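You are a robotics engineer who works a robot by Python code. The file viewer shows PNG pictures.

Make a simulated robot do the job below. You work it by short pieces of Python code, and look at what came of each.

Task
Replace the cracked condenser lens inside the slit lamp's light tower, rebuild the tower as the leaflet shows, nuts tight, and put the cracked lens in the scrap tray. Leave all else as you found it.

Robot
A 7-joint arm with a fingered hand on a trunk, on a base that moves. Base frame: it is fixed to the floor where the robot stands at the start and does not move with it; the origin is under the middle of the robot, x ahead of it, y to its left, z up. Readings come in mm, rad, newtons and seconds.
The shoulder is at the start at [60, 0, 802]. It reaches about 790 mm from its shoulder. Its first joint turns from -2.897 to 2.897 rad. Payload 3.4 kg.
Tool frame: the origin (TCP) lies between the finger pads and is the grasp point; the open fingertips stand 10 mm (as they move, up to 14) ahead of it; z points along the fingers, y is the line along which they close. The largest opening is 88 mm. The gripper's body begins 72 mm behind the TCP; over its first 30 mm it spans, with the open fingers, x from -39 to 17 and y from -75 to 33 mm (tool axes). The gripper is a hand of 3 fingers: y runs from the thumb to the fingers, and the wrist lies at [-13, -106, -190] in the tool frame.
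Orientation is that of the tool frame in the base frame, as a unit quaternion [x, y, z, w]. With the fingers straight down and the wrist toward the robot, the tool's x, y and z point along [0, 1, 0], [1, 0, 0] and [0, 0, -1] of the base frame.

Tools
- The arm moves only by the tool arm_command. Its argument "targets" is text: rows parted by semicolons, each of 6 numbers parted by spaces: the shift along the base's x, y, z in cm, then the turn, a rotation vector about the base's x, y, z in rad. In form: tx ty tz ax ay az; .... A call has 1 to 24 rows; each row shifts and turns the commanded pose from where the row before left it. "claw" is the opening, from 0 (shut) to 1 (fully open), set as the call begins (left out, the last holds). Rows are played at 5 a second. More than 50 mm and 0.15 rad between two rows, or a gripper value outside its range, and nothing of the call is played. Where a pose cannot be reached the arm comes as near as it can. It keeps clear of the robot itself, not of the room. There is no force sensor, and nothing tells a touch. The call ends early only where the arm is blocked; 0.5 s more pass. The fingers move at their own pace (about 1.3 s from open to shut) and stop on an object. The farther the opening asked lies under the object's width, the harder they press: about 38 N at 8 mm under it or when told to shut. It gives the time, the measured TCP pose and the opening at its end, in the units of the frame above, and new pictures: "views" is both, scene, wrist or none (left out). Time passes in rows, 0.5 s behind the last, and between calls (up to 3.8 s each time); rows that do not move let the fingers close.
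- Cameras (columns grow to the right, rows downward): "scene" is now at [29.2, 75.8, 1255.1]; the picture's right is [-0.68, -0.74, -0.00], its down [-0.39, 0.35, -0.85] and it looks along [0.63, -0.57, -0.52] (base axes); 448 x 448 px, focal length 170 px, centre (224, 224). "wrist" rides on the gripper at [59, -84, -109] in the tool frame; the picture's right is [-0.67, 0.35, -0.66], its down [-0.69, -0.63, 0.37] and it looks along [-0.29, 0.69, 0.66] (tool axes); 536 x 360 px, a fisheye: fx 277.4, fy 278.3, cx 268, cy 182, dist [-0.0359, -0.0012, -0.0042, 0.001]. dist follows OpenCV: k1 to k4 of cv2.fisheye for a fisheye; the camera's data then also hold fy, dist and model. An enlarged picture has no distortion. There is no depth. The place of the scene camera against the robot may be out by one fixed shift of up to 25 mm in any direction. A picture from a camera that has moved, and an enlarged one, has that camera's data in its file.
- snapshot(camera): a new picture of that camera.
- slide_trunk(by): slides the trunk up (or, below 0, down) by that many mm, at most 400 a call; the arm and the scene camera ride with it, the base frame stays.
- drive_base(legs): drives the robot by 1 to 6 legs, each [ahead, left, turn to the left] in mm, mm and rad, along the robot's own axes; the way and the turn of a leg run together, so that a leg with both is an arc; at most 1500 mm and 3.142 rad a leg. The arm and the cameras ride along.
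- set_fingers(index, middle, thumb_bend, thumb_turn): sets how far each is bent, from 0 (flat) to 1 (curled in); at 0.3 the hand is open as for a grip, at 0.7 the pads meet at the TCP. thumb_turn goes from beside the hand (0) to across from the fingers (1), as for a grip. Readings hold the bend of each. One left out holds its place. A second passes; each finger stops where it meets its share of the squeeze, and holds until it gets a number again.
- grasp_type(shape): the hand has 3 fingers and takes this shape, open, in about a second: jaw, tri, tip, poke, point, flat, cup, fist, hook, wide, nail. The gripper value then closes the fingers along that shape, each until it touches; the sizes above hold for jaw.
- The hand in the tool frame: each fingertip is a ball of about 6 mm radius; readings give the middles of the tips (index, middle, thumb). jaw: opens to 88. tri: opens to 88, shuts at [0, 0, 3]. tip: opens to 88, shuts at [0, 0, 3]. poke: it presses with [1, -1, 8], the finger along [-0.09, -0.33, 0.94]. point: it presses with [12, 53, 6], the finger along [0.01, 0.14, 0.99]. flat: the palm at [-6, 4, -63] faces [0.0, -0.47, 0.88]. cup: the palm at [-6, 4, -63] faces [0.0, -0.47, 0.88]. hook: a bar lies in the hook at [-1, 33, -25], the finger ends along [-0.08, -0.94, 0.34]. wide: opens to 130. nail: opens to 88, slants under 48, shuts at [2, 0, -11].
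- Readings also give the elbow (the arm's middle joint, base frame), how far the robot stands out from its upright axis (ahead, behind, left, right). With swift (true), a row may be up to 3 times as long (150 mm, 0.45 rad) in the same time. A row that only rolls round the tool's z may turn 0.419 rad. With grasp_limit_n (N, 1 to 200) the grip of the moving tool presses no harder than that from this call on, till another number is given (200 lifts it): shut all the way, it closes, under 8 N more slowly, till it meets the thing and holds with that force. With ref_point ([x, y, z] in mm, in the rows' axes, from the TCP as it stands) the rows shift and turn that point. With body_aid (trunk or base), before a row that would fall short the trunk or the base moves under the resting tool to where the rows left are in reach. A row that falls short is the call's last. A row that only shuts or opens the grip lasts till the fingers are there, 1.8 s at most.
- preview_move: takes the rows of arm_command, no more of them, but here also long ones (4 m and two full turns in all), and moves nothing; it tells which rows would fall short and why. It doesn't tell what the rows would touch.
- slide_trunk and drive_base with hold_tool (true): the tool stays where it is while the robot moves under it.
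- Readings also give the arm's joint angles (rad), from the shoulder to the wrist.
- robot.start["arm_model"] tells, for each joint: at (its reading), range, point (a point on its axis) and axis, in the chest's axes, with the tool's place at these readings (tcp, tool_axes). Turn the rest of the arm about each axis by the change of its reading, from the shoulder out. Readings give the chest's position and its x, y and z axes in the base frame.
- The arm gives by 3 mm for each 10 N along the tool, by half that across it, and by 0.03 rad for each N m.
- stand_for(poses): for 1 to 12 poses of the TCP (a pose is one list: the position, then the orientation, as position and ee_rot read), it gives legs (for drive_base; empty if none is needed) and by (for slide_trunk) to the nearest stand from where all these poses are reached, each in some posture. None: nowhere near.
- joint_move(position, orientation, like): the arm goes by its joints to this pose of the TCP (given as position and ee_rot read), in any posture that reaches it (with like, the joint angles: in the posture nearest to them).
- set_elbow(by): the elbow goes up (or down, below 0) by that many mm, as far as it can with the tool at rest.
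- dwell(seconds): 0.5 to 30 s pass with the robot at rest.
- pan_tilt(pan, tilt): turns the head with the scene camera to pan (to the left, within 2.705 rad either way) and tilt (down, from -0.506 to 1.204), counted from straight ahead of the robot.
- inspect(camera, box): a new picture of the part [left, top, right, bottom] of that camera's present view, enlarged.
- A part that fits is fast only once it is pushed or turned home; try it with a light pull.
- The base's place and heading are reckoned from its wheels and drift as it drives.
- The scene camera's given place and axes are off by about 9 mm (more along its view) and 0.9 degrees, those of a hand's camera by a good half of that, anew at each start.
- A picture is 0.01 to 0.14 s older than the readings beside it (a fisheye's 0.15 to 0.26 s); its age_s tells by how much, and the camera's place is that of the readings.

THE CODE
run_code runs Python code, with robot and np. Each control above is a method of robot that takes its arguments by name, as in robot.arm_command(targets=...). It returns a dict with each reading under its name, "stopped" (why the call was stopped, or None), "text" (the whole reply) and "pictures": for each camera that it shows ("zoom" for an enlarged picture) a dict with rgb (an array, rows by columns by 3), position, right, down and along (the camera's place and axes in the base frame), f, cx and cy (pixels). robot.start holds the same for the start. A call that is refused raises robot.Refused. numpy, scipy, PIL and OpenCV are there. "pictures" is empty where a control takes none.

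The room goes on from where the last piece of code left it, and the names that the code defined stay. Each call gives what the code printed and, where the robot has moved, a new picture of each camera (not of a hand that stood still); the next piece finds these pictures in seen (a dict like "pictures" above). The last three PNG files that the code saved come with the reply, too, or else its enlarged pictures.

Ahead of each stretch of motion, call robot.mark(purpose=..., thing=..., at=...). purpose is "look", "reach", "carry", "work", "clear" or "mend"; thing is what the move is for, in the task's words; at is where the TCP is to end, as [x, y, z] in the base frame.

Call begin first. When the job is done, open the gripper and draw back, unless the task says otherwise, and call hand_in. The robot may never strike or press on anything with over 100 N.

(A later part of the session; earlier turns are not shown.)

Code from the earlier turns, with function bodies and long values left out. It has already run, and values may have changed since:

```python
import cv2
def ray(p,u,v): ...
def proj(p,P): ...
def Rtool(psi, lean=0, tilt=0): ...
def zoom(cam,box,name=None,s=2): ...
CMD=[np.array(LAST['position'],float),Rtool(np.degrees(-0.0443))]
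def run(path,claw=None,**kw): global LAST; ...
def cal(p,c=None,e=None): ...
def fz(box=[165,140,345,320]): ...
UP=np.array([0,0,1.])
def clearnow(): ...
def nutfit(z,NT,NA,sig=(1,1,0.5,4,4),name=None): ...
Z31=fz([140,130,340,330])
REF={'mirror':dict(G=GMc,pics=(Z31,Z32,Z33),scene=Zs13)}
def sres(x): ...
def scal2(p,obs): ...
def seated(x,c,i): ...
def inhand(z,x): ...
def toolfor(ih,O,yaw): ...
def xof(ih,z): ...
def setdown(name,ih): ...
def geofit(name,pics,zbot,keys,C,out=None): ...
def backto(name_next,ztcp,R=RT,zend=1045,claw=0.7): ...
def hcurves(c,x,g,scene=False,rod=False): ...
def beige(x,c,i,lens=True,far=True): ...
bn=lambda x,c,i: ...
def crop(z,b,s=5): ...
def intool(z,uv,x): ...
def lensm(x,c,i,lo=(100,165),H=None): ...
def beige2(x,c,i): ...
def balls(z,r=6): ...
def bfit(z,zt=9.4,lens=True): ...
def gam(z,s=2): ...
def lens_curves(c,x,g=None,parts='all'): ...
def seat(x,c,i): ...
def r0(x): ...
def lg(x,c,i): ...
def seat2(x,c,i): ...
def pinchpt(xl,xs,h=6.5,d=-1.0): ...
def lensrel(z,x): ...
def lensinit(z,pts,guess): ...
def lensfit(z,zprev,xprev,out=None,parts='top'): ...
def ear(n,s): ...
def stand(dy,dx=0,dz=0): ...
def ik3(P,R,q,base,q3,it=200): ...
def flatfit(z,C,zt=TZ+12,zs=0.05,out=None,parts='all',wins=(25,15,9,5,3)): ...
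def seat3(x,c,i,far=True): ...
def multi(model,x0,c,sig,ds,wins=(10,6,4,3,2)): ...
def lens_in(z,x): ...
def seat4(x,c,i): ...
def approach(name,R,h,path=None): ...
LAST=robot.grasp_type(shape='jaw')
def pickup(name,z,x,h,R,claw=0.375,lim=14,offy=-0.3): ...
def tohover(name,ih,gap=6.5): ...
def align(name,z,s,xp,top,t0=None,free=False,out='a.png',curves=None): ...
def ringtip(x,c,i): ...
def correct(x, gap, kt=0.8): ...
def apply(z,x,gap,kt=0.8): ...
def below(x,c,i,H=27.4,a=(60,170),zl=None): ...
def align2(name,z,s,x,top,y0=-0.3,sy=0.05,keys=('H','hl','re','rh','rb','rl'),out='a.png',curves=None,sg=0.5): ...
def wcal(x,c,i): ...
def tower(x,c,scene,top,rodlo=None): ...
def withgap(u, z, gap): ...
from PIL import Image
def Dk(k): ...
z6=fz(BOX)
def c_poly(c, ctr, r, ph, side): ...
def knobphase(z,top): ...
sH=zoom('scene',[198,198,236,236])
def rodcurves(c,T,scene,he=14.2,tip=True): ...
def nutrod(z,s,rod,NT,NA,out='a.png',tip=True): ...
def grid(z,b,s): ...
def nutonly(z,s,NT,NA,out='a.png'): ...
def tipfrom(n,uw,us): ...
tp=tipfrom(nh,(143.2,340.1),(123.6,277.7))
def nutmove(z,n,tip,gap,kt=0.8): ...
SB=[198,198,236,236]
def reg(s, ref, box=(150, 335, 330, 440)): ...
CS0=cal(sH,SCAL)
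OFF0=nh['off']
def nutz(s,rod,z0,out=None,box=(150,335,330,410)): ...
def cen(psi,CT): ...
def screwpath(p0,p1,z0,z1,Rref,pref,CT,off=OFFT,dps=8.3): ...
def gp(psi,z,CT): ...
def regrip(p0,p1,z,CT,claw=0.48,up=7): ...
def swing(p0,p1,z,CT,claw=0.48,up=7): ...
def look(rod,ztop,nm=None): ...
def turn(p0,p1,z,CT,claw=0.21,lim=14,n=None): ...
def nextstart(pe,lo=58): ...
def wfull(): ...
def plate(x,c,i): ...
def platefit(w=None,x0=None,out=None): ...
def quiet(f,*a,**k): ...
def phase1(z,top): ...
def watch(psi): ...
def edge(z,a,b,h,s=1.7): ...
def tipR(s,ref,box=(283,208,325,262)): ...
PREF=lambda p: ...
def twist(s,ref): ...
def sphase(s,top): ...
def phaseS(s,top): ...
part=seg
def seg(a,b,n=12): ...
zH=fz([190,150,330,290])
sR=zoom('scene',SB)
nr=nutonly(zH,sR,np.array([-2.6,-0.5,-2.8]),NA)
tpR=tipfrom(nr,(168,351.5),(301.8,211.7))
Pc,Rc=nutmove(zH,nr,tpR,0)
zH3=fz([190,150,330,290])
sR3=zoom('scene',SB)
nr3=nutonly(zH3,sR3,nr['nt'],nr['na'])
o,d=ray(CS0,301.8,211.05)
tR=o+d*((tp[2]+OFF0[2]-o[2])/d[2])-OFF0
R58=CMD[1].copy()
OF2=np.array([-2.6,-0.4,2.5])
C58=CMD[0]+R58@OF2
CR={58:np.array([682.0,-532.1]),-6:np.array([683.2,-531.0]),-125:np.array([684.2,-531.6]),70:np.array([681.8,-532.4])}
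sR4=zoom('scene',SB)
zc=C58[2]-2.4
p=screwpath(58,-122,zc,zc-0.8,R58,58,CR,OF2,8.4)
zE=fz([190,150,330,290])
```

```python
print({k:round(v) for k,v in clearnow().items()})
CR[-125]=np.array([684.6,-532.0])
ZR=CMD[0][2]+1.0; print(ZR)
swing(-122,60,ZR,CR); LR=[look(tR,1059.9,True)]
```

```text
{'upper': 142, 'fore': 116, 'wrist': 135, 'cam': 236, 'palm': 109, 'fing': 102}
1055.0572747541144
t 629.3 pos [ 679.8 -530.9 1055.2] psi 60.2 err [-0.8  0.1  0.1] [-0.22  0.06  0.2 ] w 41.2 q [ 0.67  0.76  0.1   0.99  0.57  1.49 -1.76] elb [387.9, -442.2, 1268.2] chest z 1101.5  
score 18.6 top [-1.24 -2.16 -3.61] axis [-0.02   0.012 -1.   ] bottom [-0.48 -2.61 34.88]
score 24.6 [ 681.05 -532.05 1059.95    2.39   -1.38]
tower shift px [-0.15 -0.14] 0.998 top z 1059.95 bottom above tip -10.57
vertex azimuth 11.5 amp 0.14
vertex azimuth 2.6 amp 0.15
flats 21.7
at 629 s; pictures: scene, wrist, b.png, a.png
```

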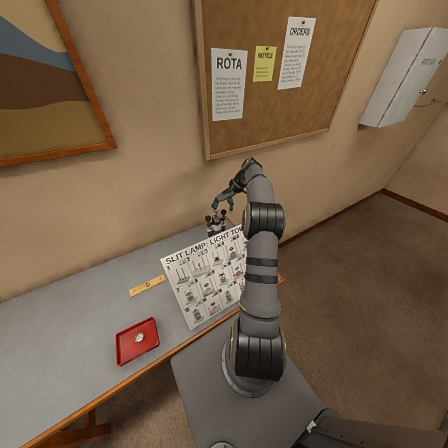

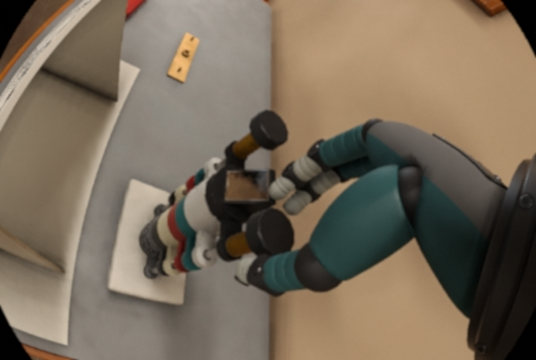

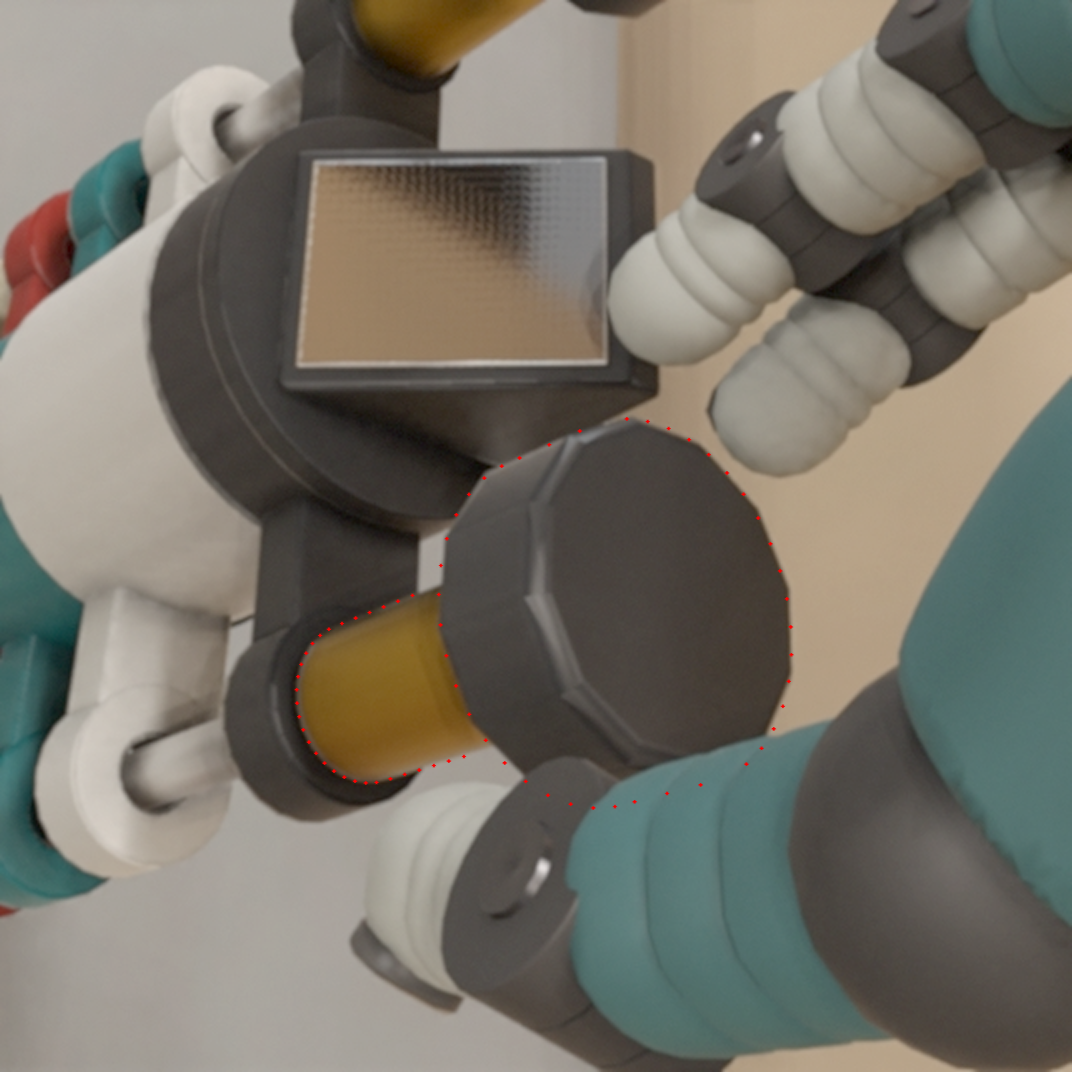

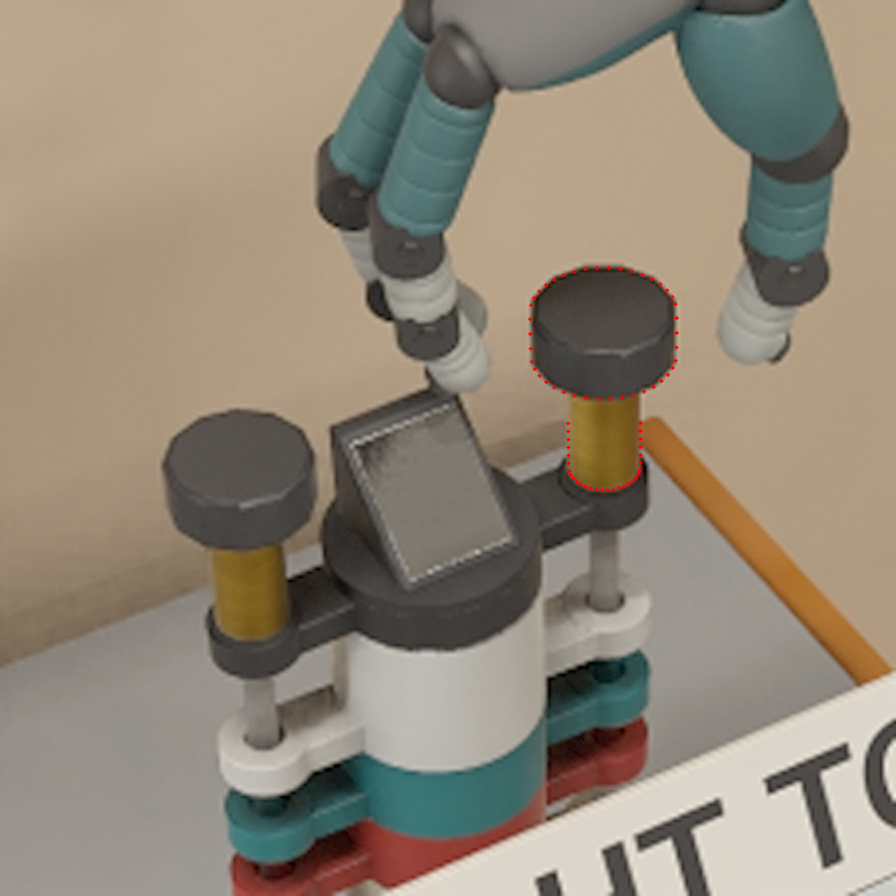

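```python
def adapt(nt,psi,CT,z,ref=np.array([-1.6,-1.6,-2.8])):
    d=Rtool(psi)@(nt-ref)*0.6
    for k in CT: CT[k]=CT[k]+d[:2]*(1 if k>0 else .5)
    return z+d[2]
zt=LR[-1][3][2]
for k in range(3):
    ZR=adapt(LR[-1][2],60,CR,ZR)
    ZR=turn(60,-122,ZR,CR); zE=fz([190,150,330,290]); nutfit(zE,np.array([-1.5,-1.5,-3]),np.array([0,0,-1.]),name='c.png'); print({k:round(v) for k,v in clearnow().items()})
    swing(-122,60,ZR,CR); LR.append(look(tR,zt-0.5,True))
    dz=LR[-1][3][2]-zt; zt=LR[-1][3][2]; print('=== stroke',k,'dz',round(dz,2))
    if dz>-0.3: break
```

```text
t 631.2 pos [ 680.6 -531.2 1056. ] psi 60.0 err [0.3 0.  0.5] [-0.22  0.06 -0.02] w 20.8 q [ 0.67  0.76  0.1   0.99  0.57  1.49 -1.76] elb [388.9, -444.5, 1268.1] chest z 1101.5  
t 636.4 pos [ 687.2 -535.2 1056.9] psi -121.9 err [ 1.5 -2.   1.9] [-0.22  0.06  0.06] w 20.8 q [-0.21  0.89 -0.85  0.99 -0.02  1.52  1.66] elb [451.4, -299.8, 1248.1] chest z 1102.0  
  tips [[6.3, 15.5, 2.9], [-9.4, 18.5, 3.3], [1.3, -16.4, 2.6]]
score 16.8 top [-1.37 -2.02 -3.63] axis [-0.025  0.008 -1.   ] bottom [-0.42 -2.33 34.86]
{'upper': 147, 'fore': 118, 'wrist': 132, 'cam': 234, 'palm': 107, 'fing': 101}
t 641.1 pos [ 679.6 -531.  1056.4] psi 60.1 err [-0.7  0.2  1.4] [-0.03 -0.11  0.09] w 40.8 q [ 0.66  0.75  0.08  1.    0.59  1.49 -1.77] elb [385.2, -441.4, 1270.6] chest z 1102.3  
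score 17.4 top [-2.69 -1.78 -3.01] axis [-0.019  0.015 -1.   ] bottom [-1.96 -2.37 35.48]
score 24.7 [ 681.05 -532.06 1059.51    2.46   -1.36]
tower shift px [-0.14 -0.09] 0.997 top z 1059.51 bottom above tip -11.02
vertex azimuth 10.7 amp 0.11
vertex azimuth 11.2 amp 0.11
flats 25.9
=== stroke 0 dz -0.45
t 642.7 pos [ 680.1 -531.  1056.6] psi 60.0 err [-0.7  0.6  1.4] [-0.06 -0.22 -0.02] w 22.3 q [ 0.66  0.76  0.08  1.    0.58  1.49 -1.77] elb [389.4, -442.0, 1269.8] chest z 1102.3  
t 647.8 pos [ 687.5 -533.9 1056.6] psi -121.8 err [ 1.6 -0.5  1.9] [-0.25 -0.05  0.2 ] w 22.1 q [-0.22  0.91 -0.88  0.99  0.01  1.52  1.65] elb [451.5, -298.5, 1246.6] chest z 1103.9  
  tips [[4.8, 14.8, 3.1], [-10.4, 18.1, 2.8], [0.1, -15.8, 2.3]]
score 16.7 top [-1.84 -1.58 -2.88] axis [-0.024  0.009 -1.   ] bottom [-0.9  -1.95 35.61]
{'upper': 145, 'fore': 118, 'wrist': 132, 'cam': 234, 'palm': 107, 'fing': 101}
t 652.3 pos [ 679.5 -530.6 1055.9] psi 60.2 err [-1.3  1.   1.2] [-0.14 -0.08  0.2 ] w 41.8 q [ 0.65  0.76  0.06  1.    0.6   1.49 -1.78] elb [389.3, -440.8, 1267.2] chest z 1102.0  
score 18.9 top [-1.42 -1.83 -1.41] axis [-0.02   0.009 -1.   ] bottom [-0.65 -2.16 37.08]
score 24.7 [ 681.06 -532.03 1058.98    2.48   -1.37]
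tower shift px [0.01 0.49] 0.998 top z 1058.98 bottom above tip -11.55
vertex azimuth 12.0 amp 0.15
vertex azimuth 0.4 amp 0.07
flats 25.0
=== stroke 1 dz -0.52
t 654.0 pos [ 680.  -531.5 1055.2] psi 60.1 err [-0.6  0.2  1.4] [-0.28 -0.16  0.09] w 22.7 q [ 0.65  0.76  0.06  0.99  0.6   1.5  -1.77] elb [390.7, -442.5, 1266.7] chest z 1102.1  
t 659.2 pos [ 687.4 -533.  1055.3] psi -122.0 err [1.6 0.5 2. ] [-0.11  0.03 -0.05] w 21.5 q [-0.23  0.92 -0.91  0.99  0.03  1.53  1.64] elb [451.5, -299.5, 1243.6] chest z 1101.1  
  tips [[4.7, 15.6, 3.3], [-8.2, 18.8, 2.9], [2.3, -15.6, 1.7]]
score 16.6 top [-1.47 -1.07 -3.03] axis [-0.018  0.014 -1.   ] bottom [-0.78 -1.59 35.46]
{'upper': 141, 'fore': 114, 'wrist': 132, 'cam': 233, 'palm': 106, 'fing': 101}
t 663.8 pos [ 682.1 -532.5 1056.4] psi 60.0 err [ 1.5 -0.8  3.1] [-0.06 -0.22 -0.02] w 42.1 q [ 0.64  0.76  0.05  0.99  0.61  1.5  -1.78] elb [389.3, -439.4, 1270.0] chest z 1101.1  
score 18.8 top [-0.69 -1.52 -1.24] axis [-0.018  0.008 -1.   ] bottom [ 0.02 -1.83 37.25]
score 24.8 [ 681.1  -531.9  1058.32    2.17   -1.38]
tower shift px [ 0.39 -1.23] 0.998 top z 1058.32 bottom above tip -12.21
vertex azimuth 10.1 amp 0.16
vertex azimuth 6.4 amp 0.22
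flats 23.0
=== stroke 2 dz -0.66
at 664 s; pictures: scene, wrist, c.png, b.png, a.png
```

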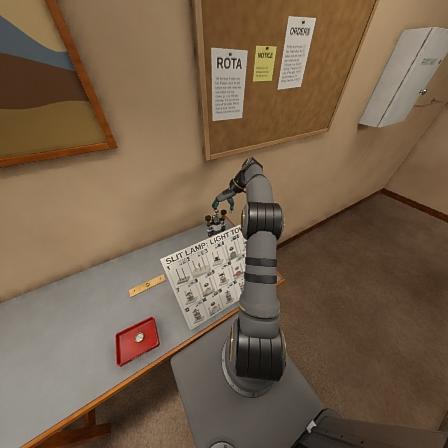

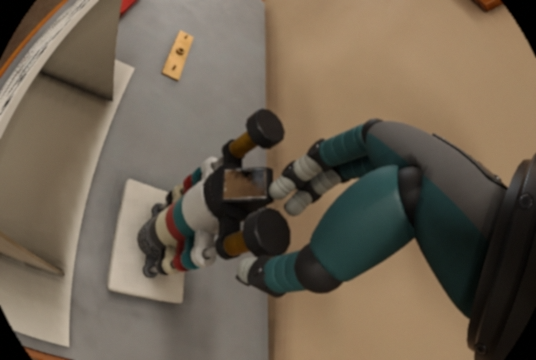

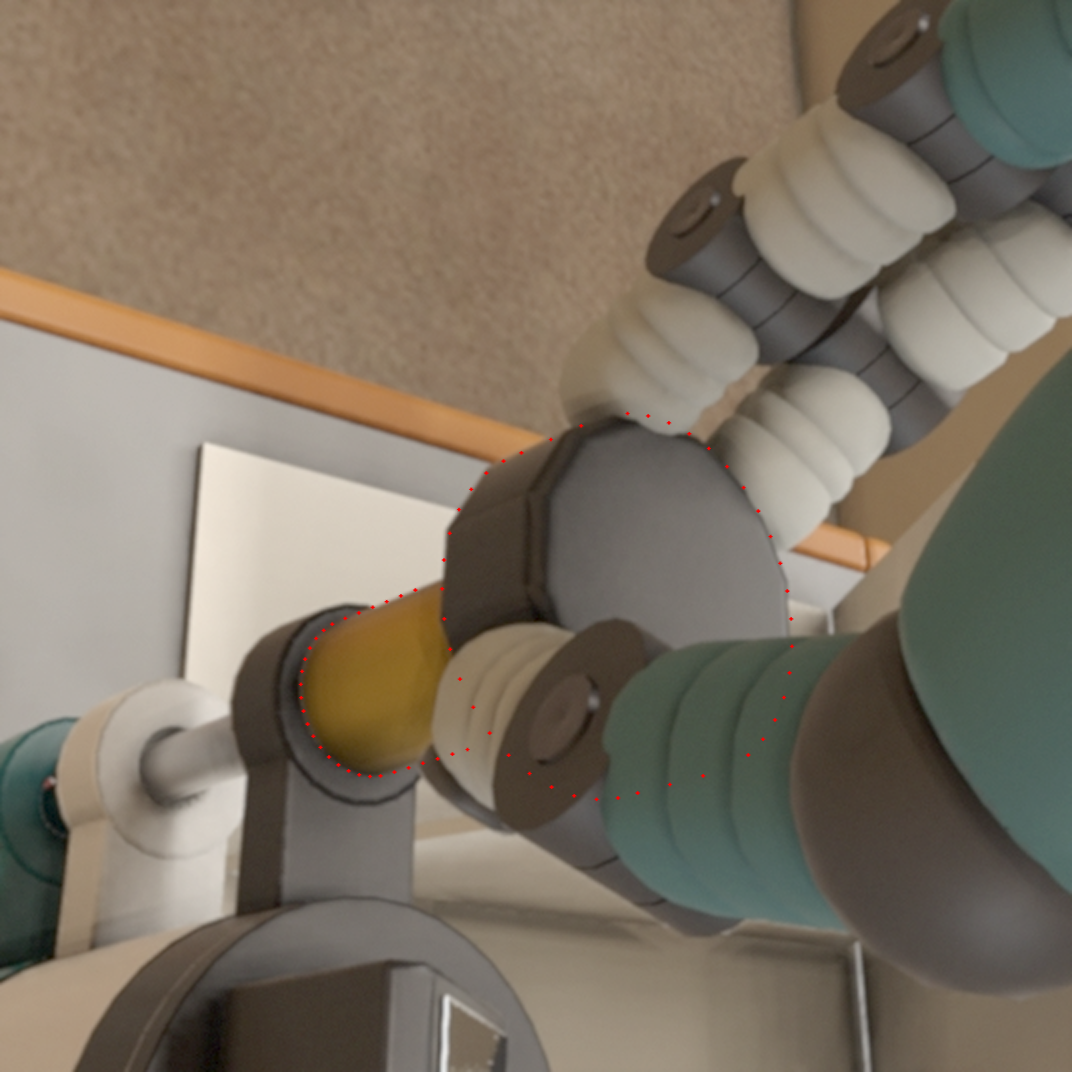

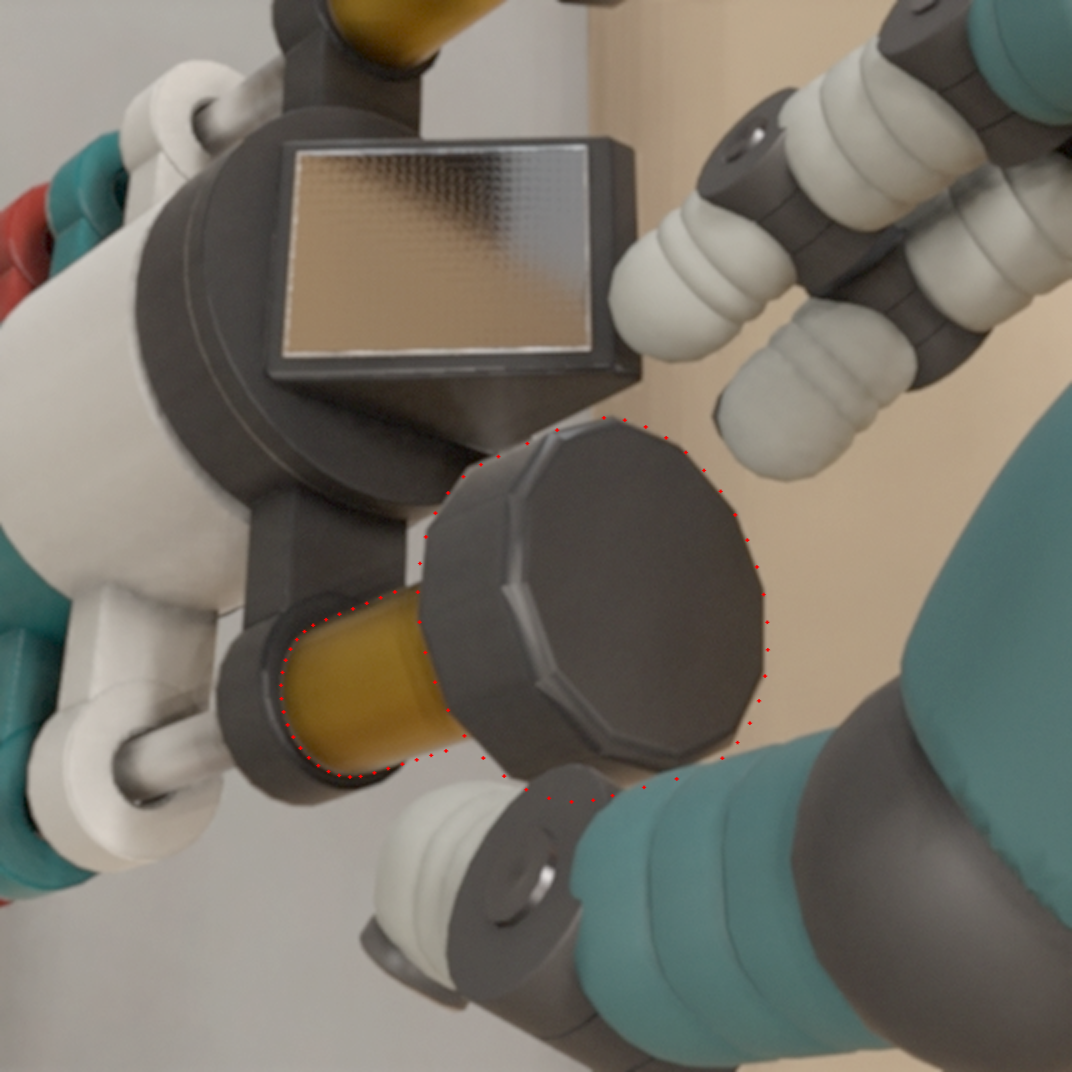

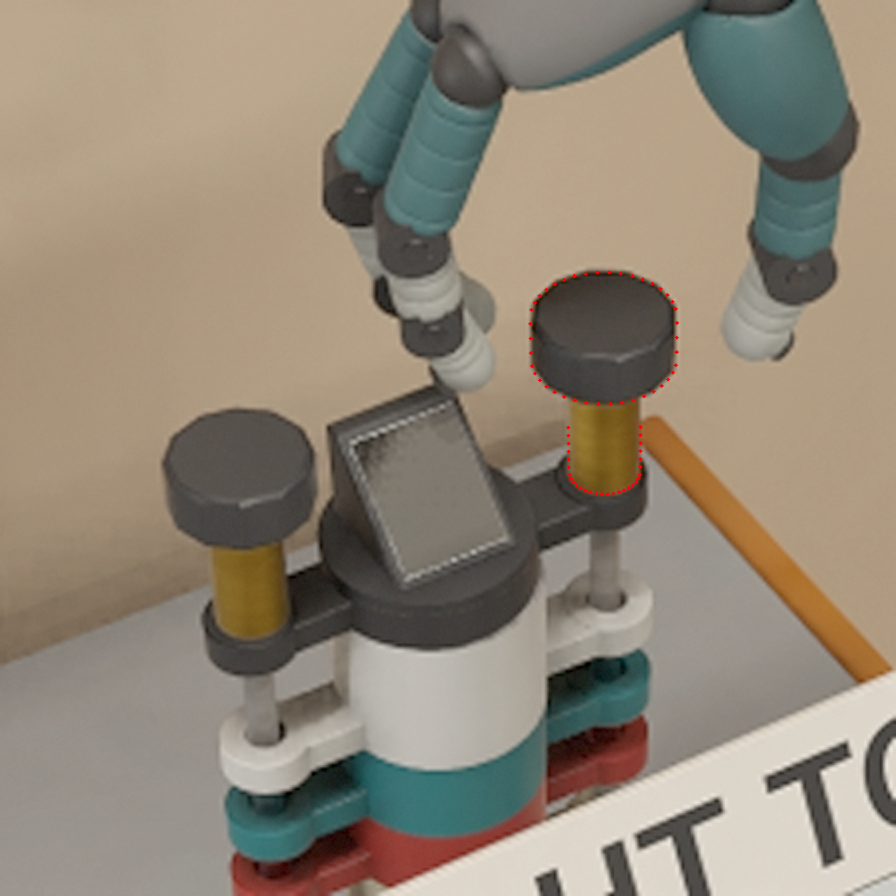

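```python
PIV=np.array([682.,-532])
ZR=adapt(LR[-1][2],60,CR,ZR)-0.3
run([gp(56,ZR,CR)]*4,0.21,grasp_limit_n=14); Ws=[watch(56)]; ps=56
for pe in (20,-16,-52,-88,-124):
    ZR=part(ps,pe,ZR,CR); ps=pe; Ws.append(watch(pe))
    if Ws[-1][2][2]<-8.5: print('PLATE TURNED');break
Image.fromarray(np.vstack([np.hstack([crop(w[0],(130,180,400,420),2) for w in (Ws+Ws[-1:]*6)[k:k+3]]) for k in(0,3)])).save('c.png')
```

```text
t 665.1 pos [ 680.6 -531.4 1054.2] psi 56.2 err [ 0.3 -0.2  2.1] [-0.18 -0.19  0.17] w 22.8 q [ 0.65  0.72  0.04  1.06  0.62  1.43 -1.74] elb [384.1, -437.9, 1277.0] chest z 1101.1  
psi 56 knob in tool [-2.1 -1.1 -4.1] lag -4.7 (amp 0.10) plate [ 690.2 -491.2   -4.1] tips [[5.4, 14.3, 3.0], [-10.3, 18.3, 2.8], [0.5, -16.2, 2.4]]
t 667.3 pos [ 682.7 -529.2 1054.4] psi 19.8 err [0.6 0.8 2.4] [-0.09  0.07 -0.21] w 19.8 q [ 0.56  0.44 -0.04  1.5   0.7   0.94 -1.33] elb [345.9, -393.8, 1323.0] chest z 1101.7  
psi 20 knob in tool [-2.2 -1.6 -3.8] lag -3.4 (amp 0.14) plate [ 689.3 -491.9   -4.5] tips [[5.4, 14.3, 3.0], [-10.2, 17.6, 3.5], [1.7, -16.4, 2.2]]
t 669.0 pos [ 686.4 -528.7 1054. ] psi -16.4 err [2.6 1.  2.1] [ 0.32 -0.05 -0.35] w 20.9 q [ 0.27  0.29 -0.24  1.72  0.42  0.55 -0.53] elb [330.3, -352.7, 1343.3] chest z 1101.6  
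psi -16 knob in tool [-2.5 -1.3 -3.7] lag -3.0 (amp 0.14) plate [ 690.7 -495.2   -5.8] tips [[4.5, 14.5, 2.6], [-10.4, 16.9, 3.3], [1.7, -16.4, 2.2]]
t 670.8 pos [ 687.7 -529.9 1052.5] psi -52.4 err [2.7 0.9 0.7] [-0.07 -0.15 -0.44] w 21.0 q [-0.3   0.38 -0.74  1.7  -0.11  0.59  0.62] elb [350.8, -304.3, 1333.7] chest z 1100.6  
psi -52 knob in tool [-2.6 -1.5 -3.8] lag -2.2 (amp 0.11) plate [ 689.4 -494.9   -4.9] tips [[4.5, 14.5, 2.6], [-9.0, 16.8, 2.7], [0.0, -16.6, 2.3]]
t 672.3 pos [ 688.2 -533.1 1054.7] psi -87.9 err [ 2.6 -1.   3. ] [0.   0.   0.06] w 20.4 q [-0.42  0.65 -0.92  1.44 -0.1   1.    1.22] elb [401.3, -273.2, 1297.9] chest z 1100.6  
psi -88 knob in tool [-2.4 -1.6 -3.4] lag -7.8 (amp 0.15) plate [ 688.8 -496.2   -6.1] tips [[6.1, 15.5, 2.8], [-8.8, 17.8, 3.1], [0.5, -17.5, 1.8]]
t 674.0 pos [ 688.2 -536.2 1053.7] psi -124.2 err [ 2.6 -2.8  2.1] [-0.25 -0.04 -0.19] w 20.4 q [-0.22  0.95 -0.93  0.95  0.07  1.56  1.66] elb [456.7, -302.8, 1235.8] chest z 1101.4  
psi -124 knob in tool [-1.8 -2.2 -3.8] lag -6.3 (amp 0.11) plate [ 690.6 -493.2   -9.6] tips [[5.3, 15.2, 3.1], [-9.8, 17.3, 3.2], [0.5, -17.5, 1.8]]
PLATE TURNED
at 674 s; pictures: scene, wrist, c.png
```

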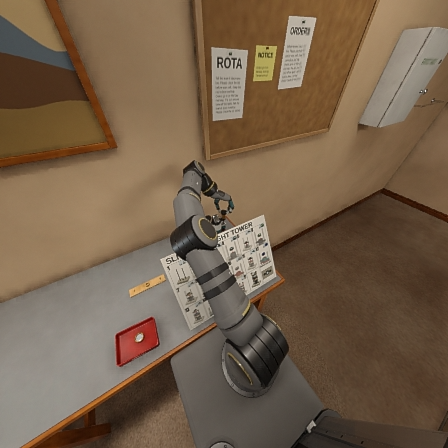

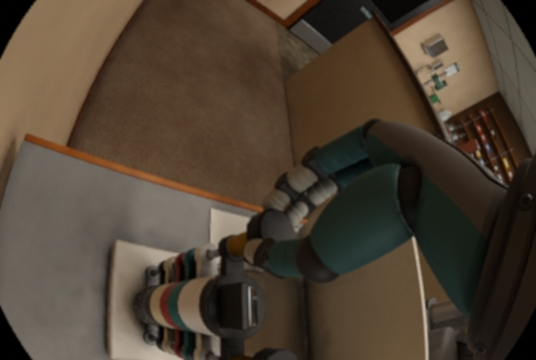

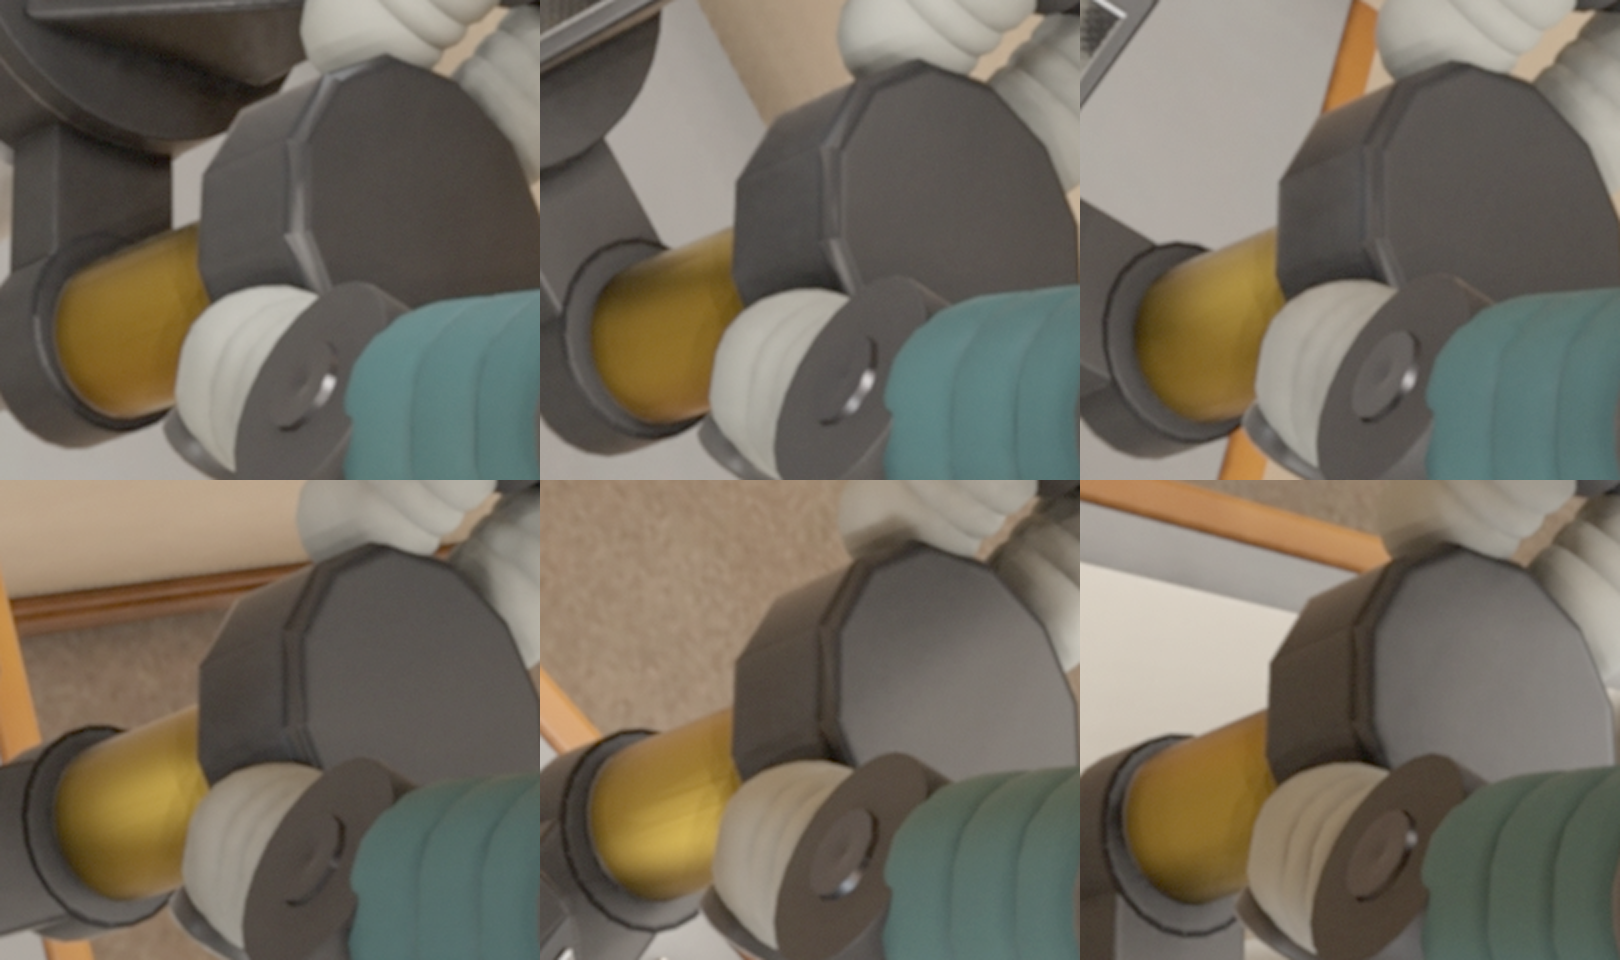

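```python
swing(-124,56,ZR,CR); LR.append(look(tR,1057.8,True))
def state(s):
    b=reg(s,sH,(105,345,160,405))[0];r=reg(s,sH,(280,285,330,345))[0];bg=reg(s,sH,(0,300,90,420))[0]
    print('left lower ears',b.round(2),'right lower ears',r.round(2),'mirror',(reg(s,sH,(168,215,262,300))[0]).round(2),'right ear',reg(s,sH,(283,252,328,272))[0].round(2),'left ear',reg(s,sH,(102,325,150,340))[0].round(2))
for l in LR: state(l[1])
```

```text
t 678.6 pos [ 681.5 -533.1 1054.7] psi 56.0 err [ 1.2 -1.9  3.1] [-0.25 -0.04  0.03] w 41.5 q [ 0.64  0.72  0.02  1.05  0.63  1.44 -1.74] elb [387.4, -438.2, 1275.9] chest z 1100.7  
score 18.2 top [-1.03 -0.73 -2.71] axis [-0.007  0.01  -1.   ] bottom [-0.75 -1.12 35.78]
score 24.8 [ 681.14 -531.87 1057.61    2.31   -1.54]
tower shift px [ 0.55 -2.03] 0.998 top z 1057.61 bottom above tip -12.92
vertex azimuth 8.5 amp 0.17
vertex azimuth 28.1 amp 0.24
flats 16.9
left lower ears [-0.07  0.06] right lower ears [0.21 0.16] mirror [-1.95 -0.8 ] right ear [-0.98 -3.52] left ear [0.51 2.46]
left lower ears [-0.04  0.07] right lower ears [0.24 0.2 ] mirror [-1.94 -0.7 ] right ear [-0.94 -3.44] left ear [0.5  2.49]
left lower ears [0.07 0.59] right lower ears [0.36 0.79] mirror [-1.73 -0.11] right ear [-0.82 -2.82] left ear [0.46 3.12]
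left lower ears [ 0.44 -1.3 ] right lower ears [ 0.85 -0.57] mirror [-3.33 -1.09] right ear [-1.25 -3.77] left ear [-1.38  1.36]
left lower ears [ 0.55 -2.15] right lower ears [ 0.95 -1.56] mirror [-3.24 -1.12] right ear [-1.27 -3.31] left ear [-1.6   0.58]
at 679 s; pictures: scene, wrist, b.png, a.png
```

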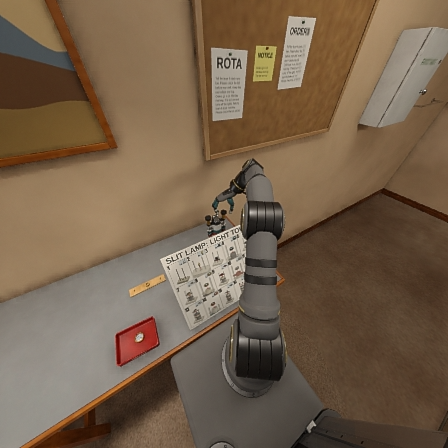

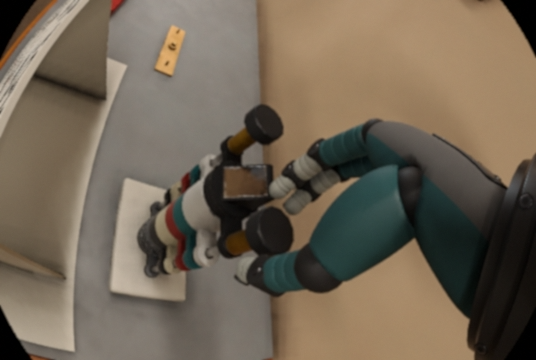

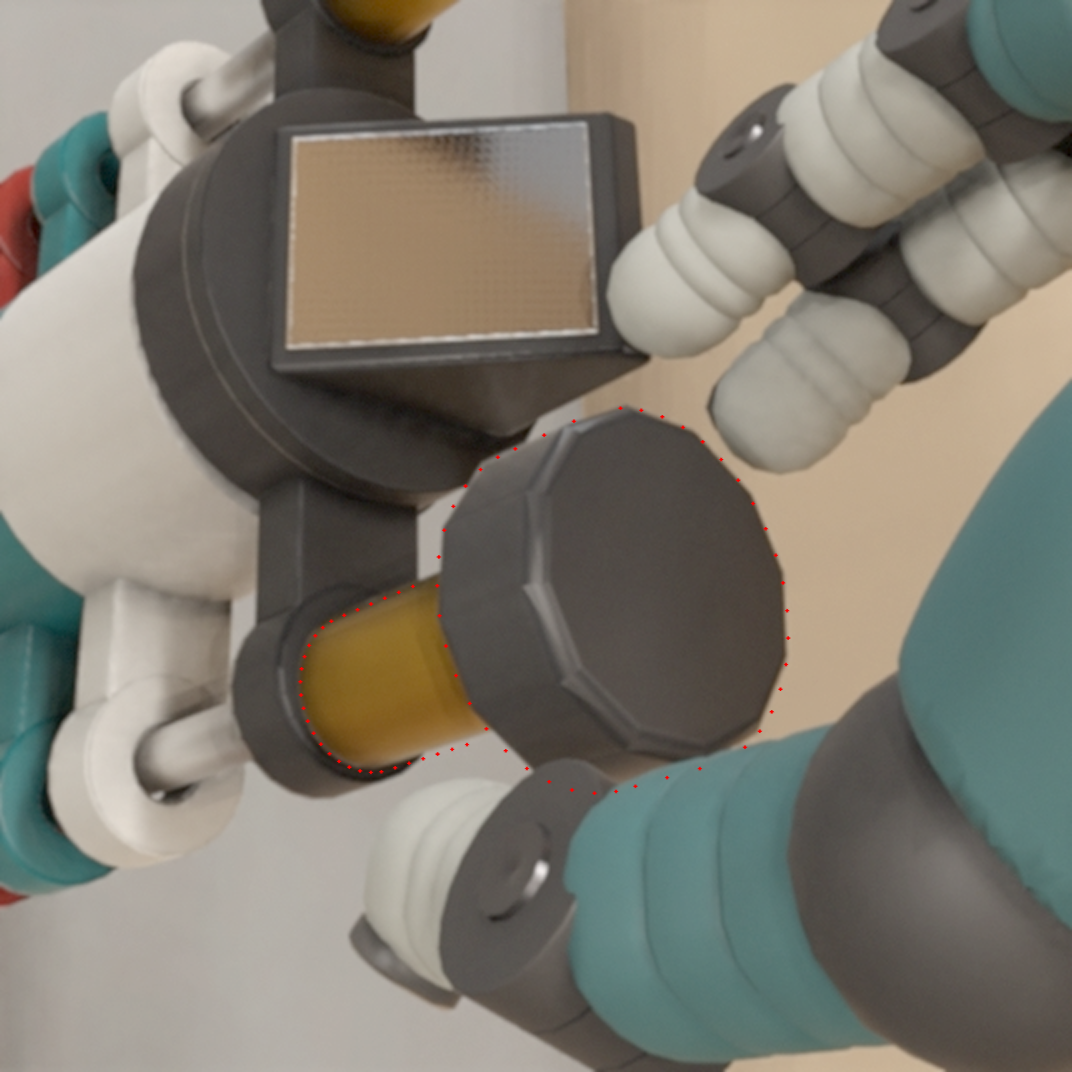

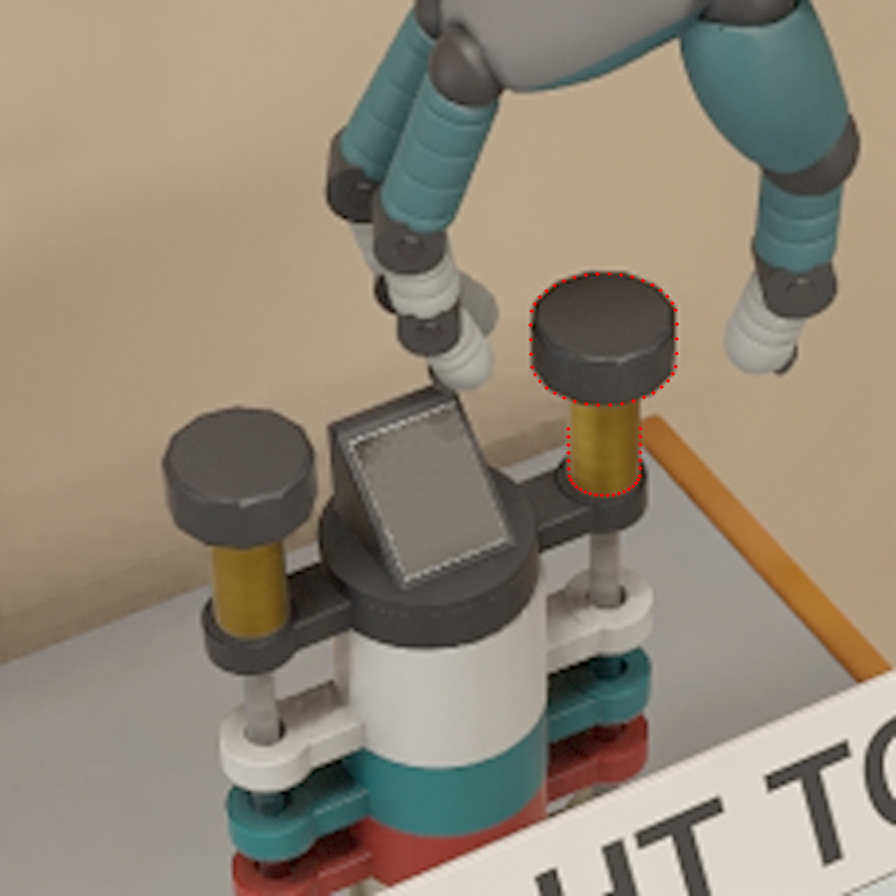

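```python
names=[k for k in globals() if k[0]=='Z' and k[1:].isdigit()]
ims=[]
for k in names:
    z=globals()[k]
    if isinstance(z,dict) and 'rgb' in z:
        im=cv2.resize((255*(z['rgb']/255.)**0.7).astype(np.uint8),(230,230),interpolation=cv2.INTER_AREA).copy();cv2.putText(im,k,(4,18),0,.6,(255,0,0),2);ims.append(im)
print(len(ims)); ims+= [ims[0]*0]*(-len(ims)%8)
Image.fromarray(np.vstack([np.hstack(ims[i:i+8]) for i in range(0,len(ims),8)])).save('a.png')
print({k:(list(v.keys()) if isinstance(v,dict) else type(v)) for k,v in REF.items()})
```

```text
38
{'mirror': ['G', 'pics', 'scene', 'S', 'SR', 'down', 'x'], 'white': ['G', 'R', 'pics', 'h', 'scene', 'S', 'SR', 'down', 'x'], 'teal': ['G', 'R', 'pics', 'h', 'scene', 'S', 'SR', 'down', 'x'], 'red': ['G', 'R', 'pics', 'scene', 'S', 'SR', 'down', 'x', 'ih'], 'cracked': ['G', 'R', 'seat', 'pics']}
at 679 s; pictures: a.png
```

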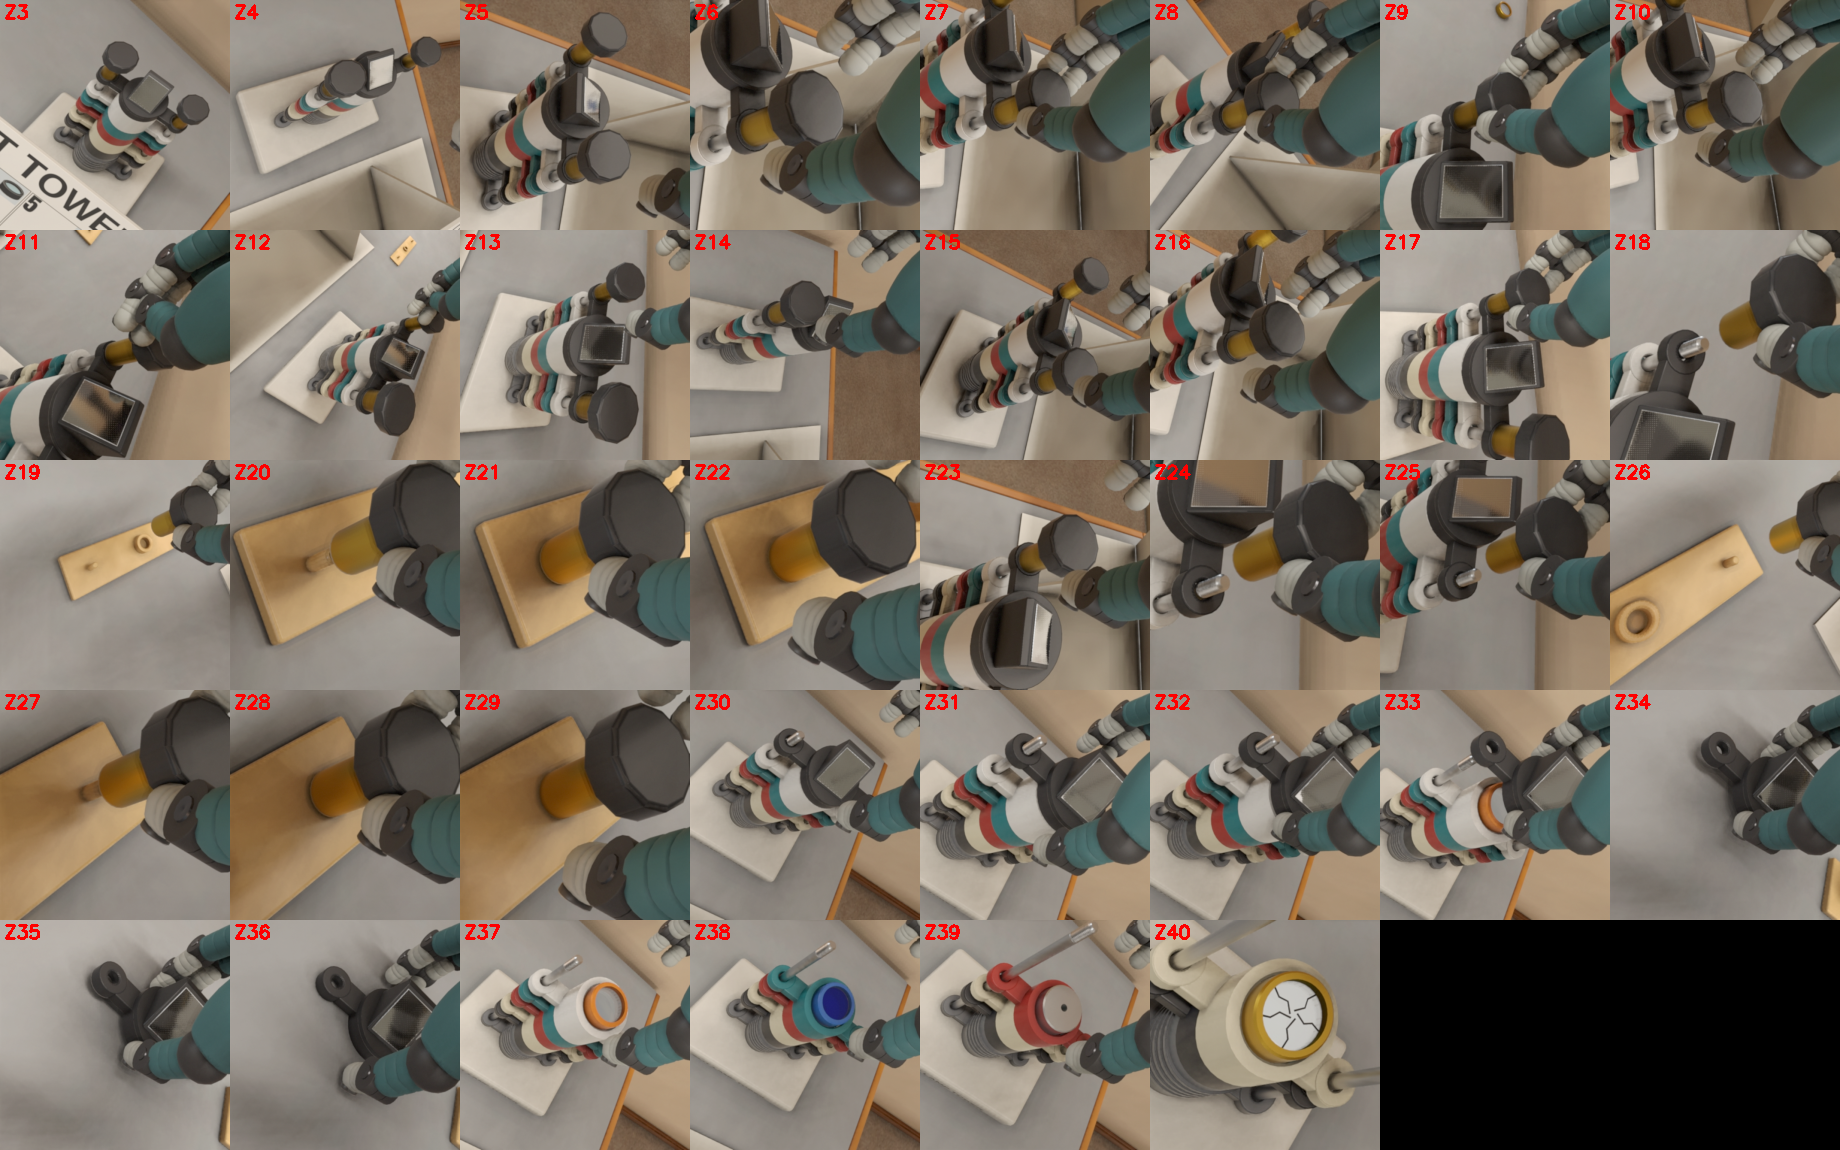

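```python
def view_at(z,P,half=16,n=600):
    c=cal(z);v=P-c['position'];v/=np.linalg.norm(v);r=np.cross(v,UP);r/=np.linalg.norm(r);d=np.cross(v,r)
    g=np.linspace(-half,half,n);X=P+g[None,:,None]*r+g[:,None,None]*d;uv=proj(c,X.reshape(-1,3)).reshape(n,n,2).astype(np.float32)-.5
    im=cv2.remap((255*(z['rgb']/255.)**0.55).astype(np.uint8),uv[...,0],uv[...,1],cv2.INTER_CUBIC).copy()
    for k in range(-half,half+1,2):
        y=int((k+half)/(2*half)*(n-1));cv2.line(im,(0,y),(14 if k%10 else 30,y),(255,0,0),1)
    print('dist',np.linalg.norm(P-c['position']).round(1),'elev',np.degrees(np.arcsin(-v[2])).round(1));return im
Image.fromarray(np.hstack([view_at(Z31,np.array([691,-456.5,1021.])),view_at(z6,np.array([689.3,-455.3,1023.]))])).save('a.png')
Image.fromarray(np.hstack([gam(Z31,1.6),gam(z6,1.6)])).save('b.png')
```

```text
dist 134.6 elev 47.5
dist 129.1 elev 46.8
at 679 s; pictures: a.png, b.png
```

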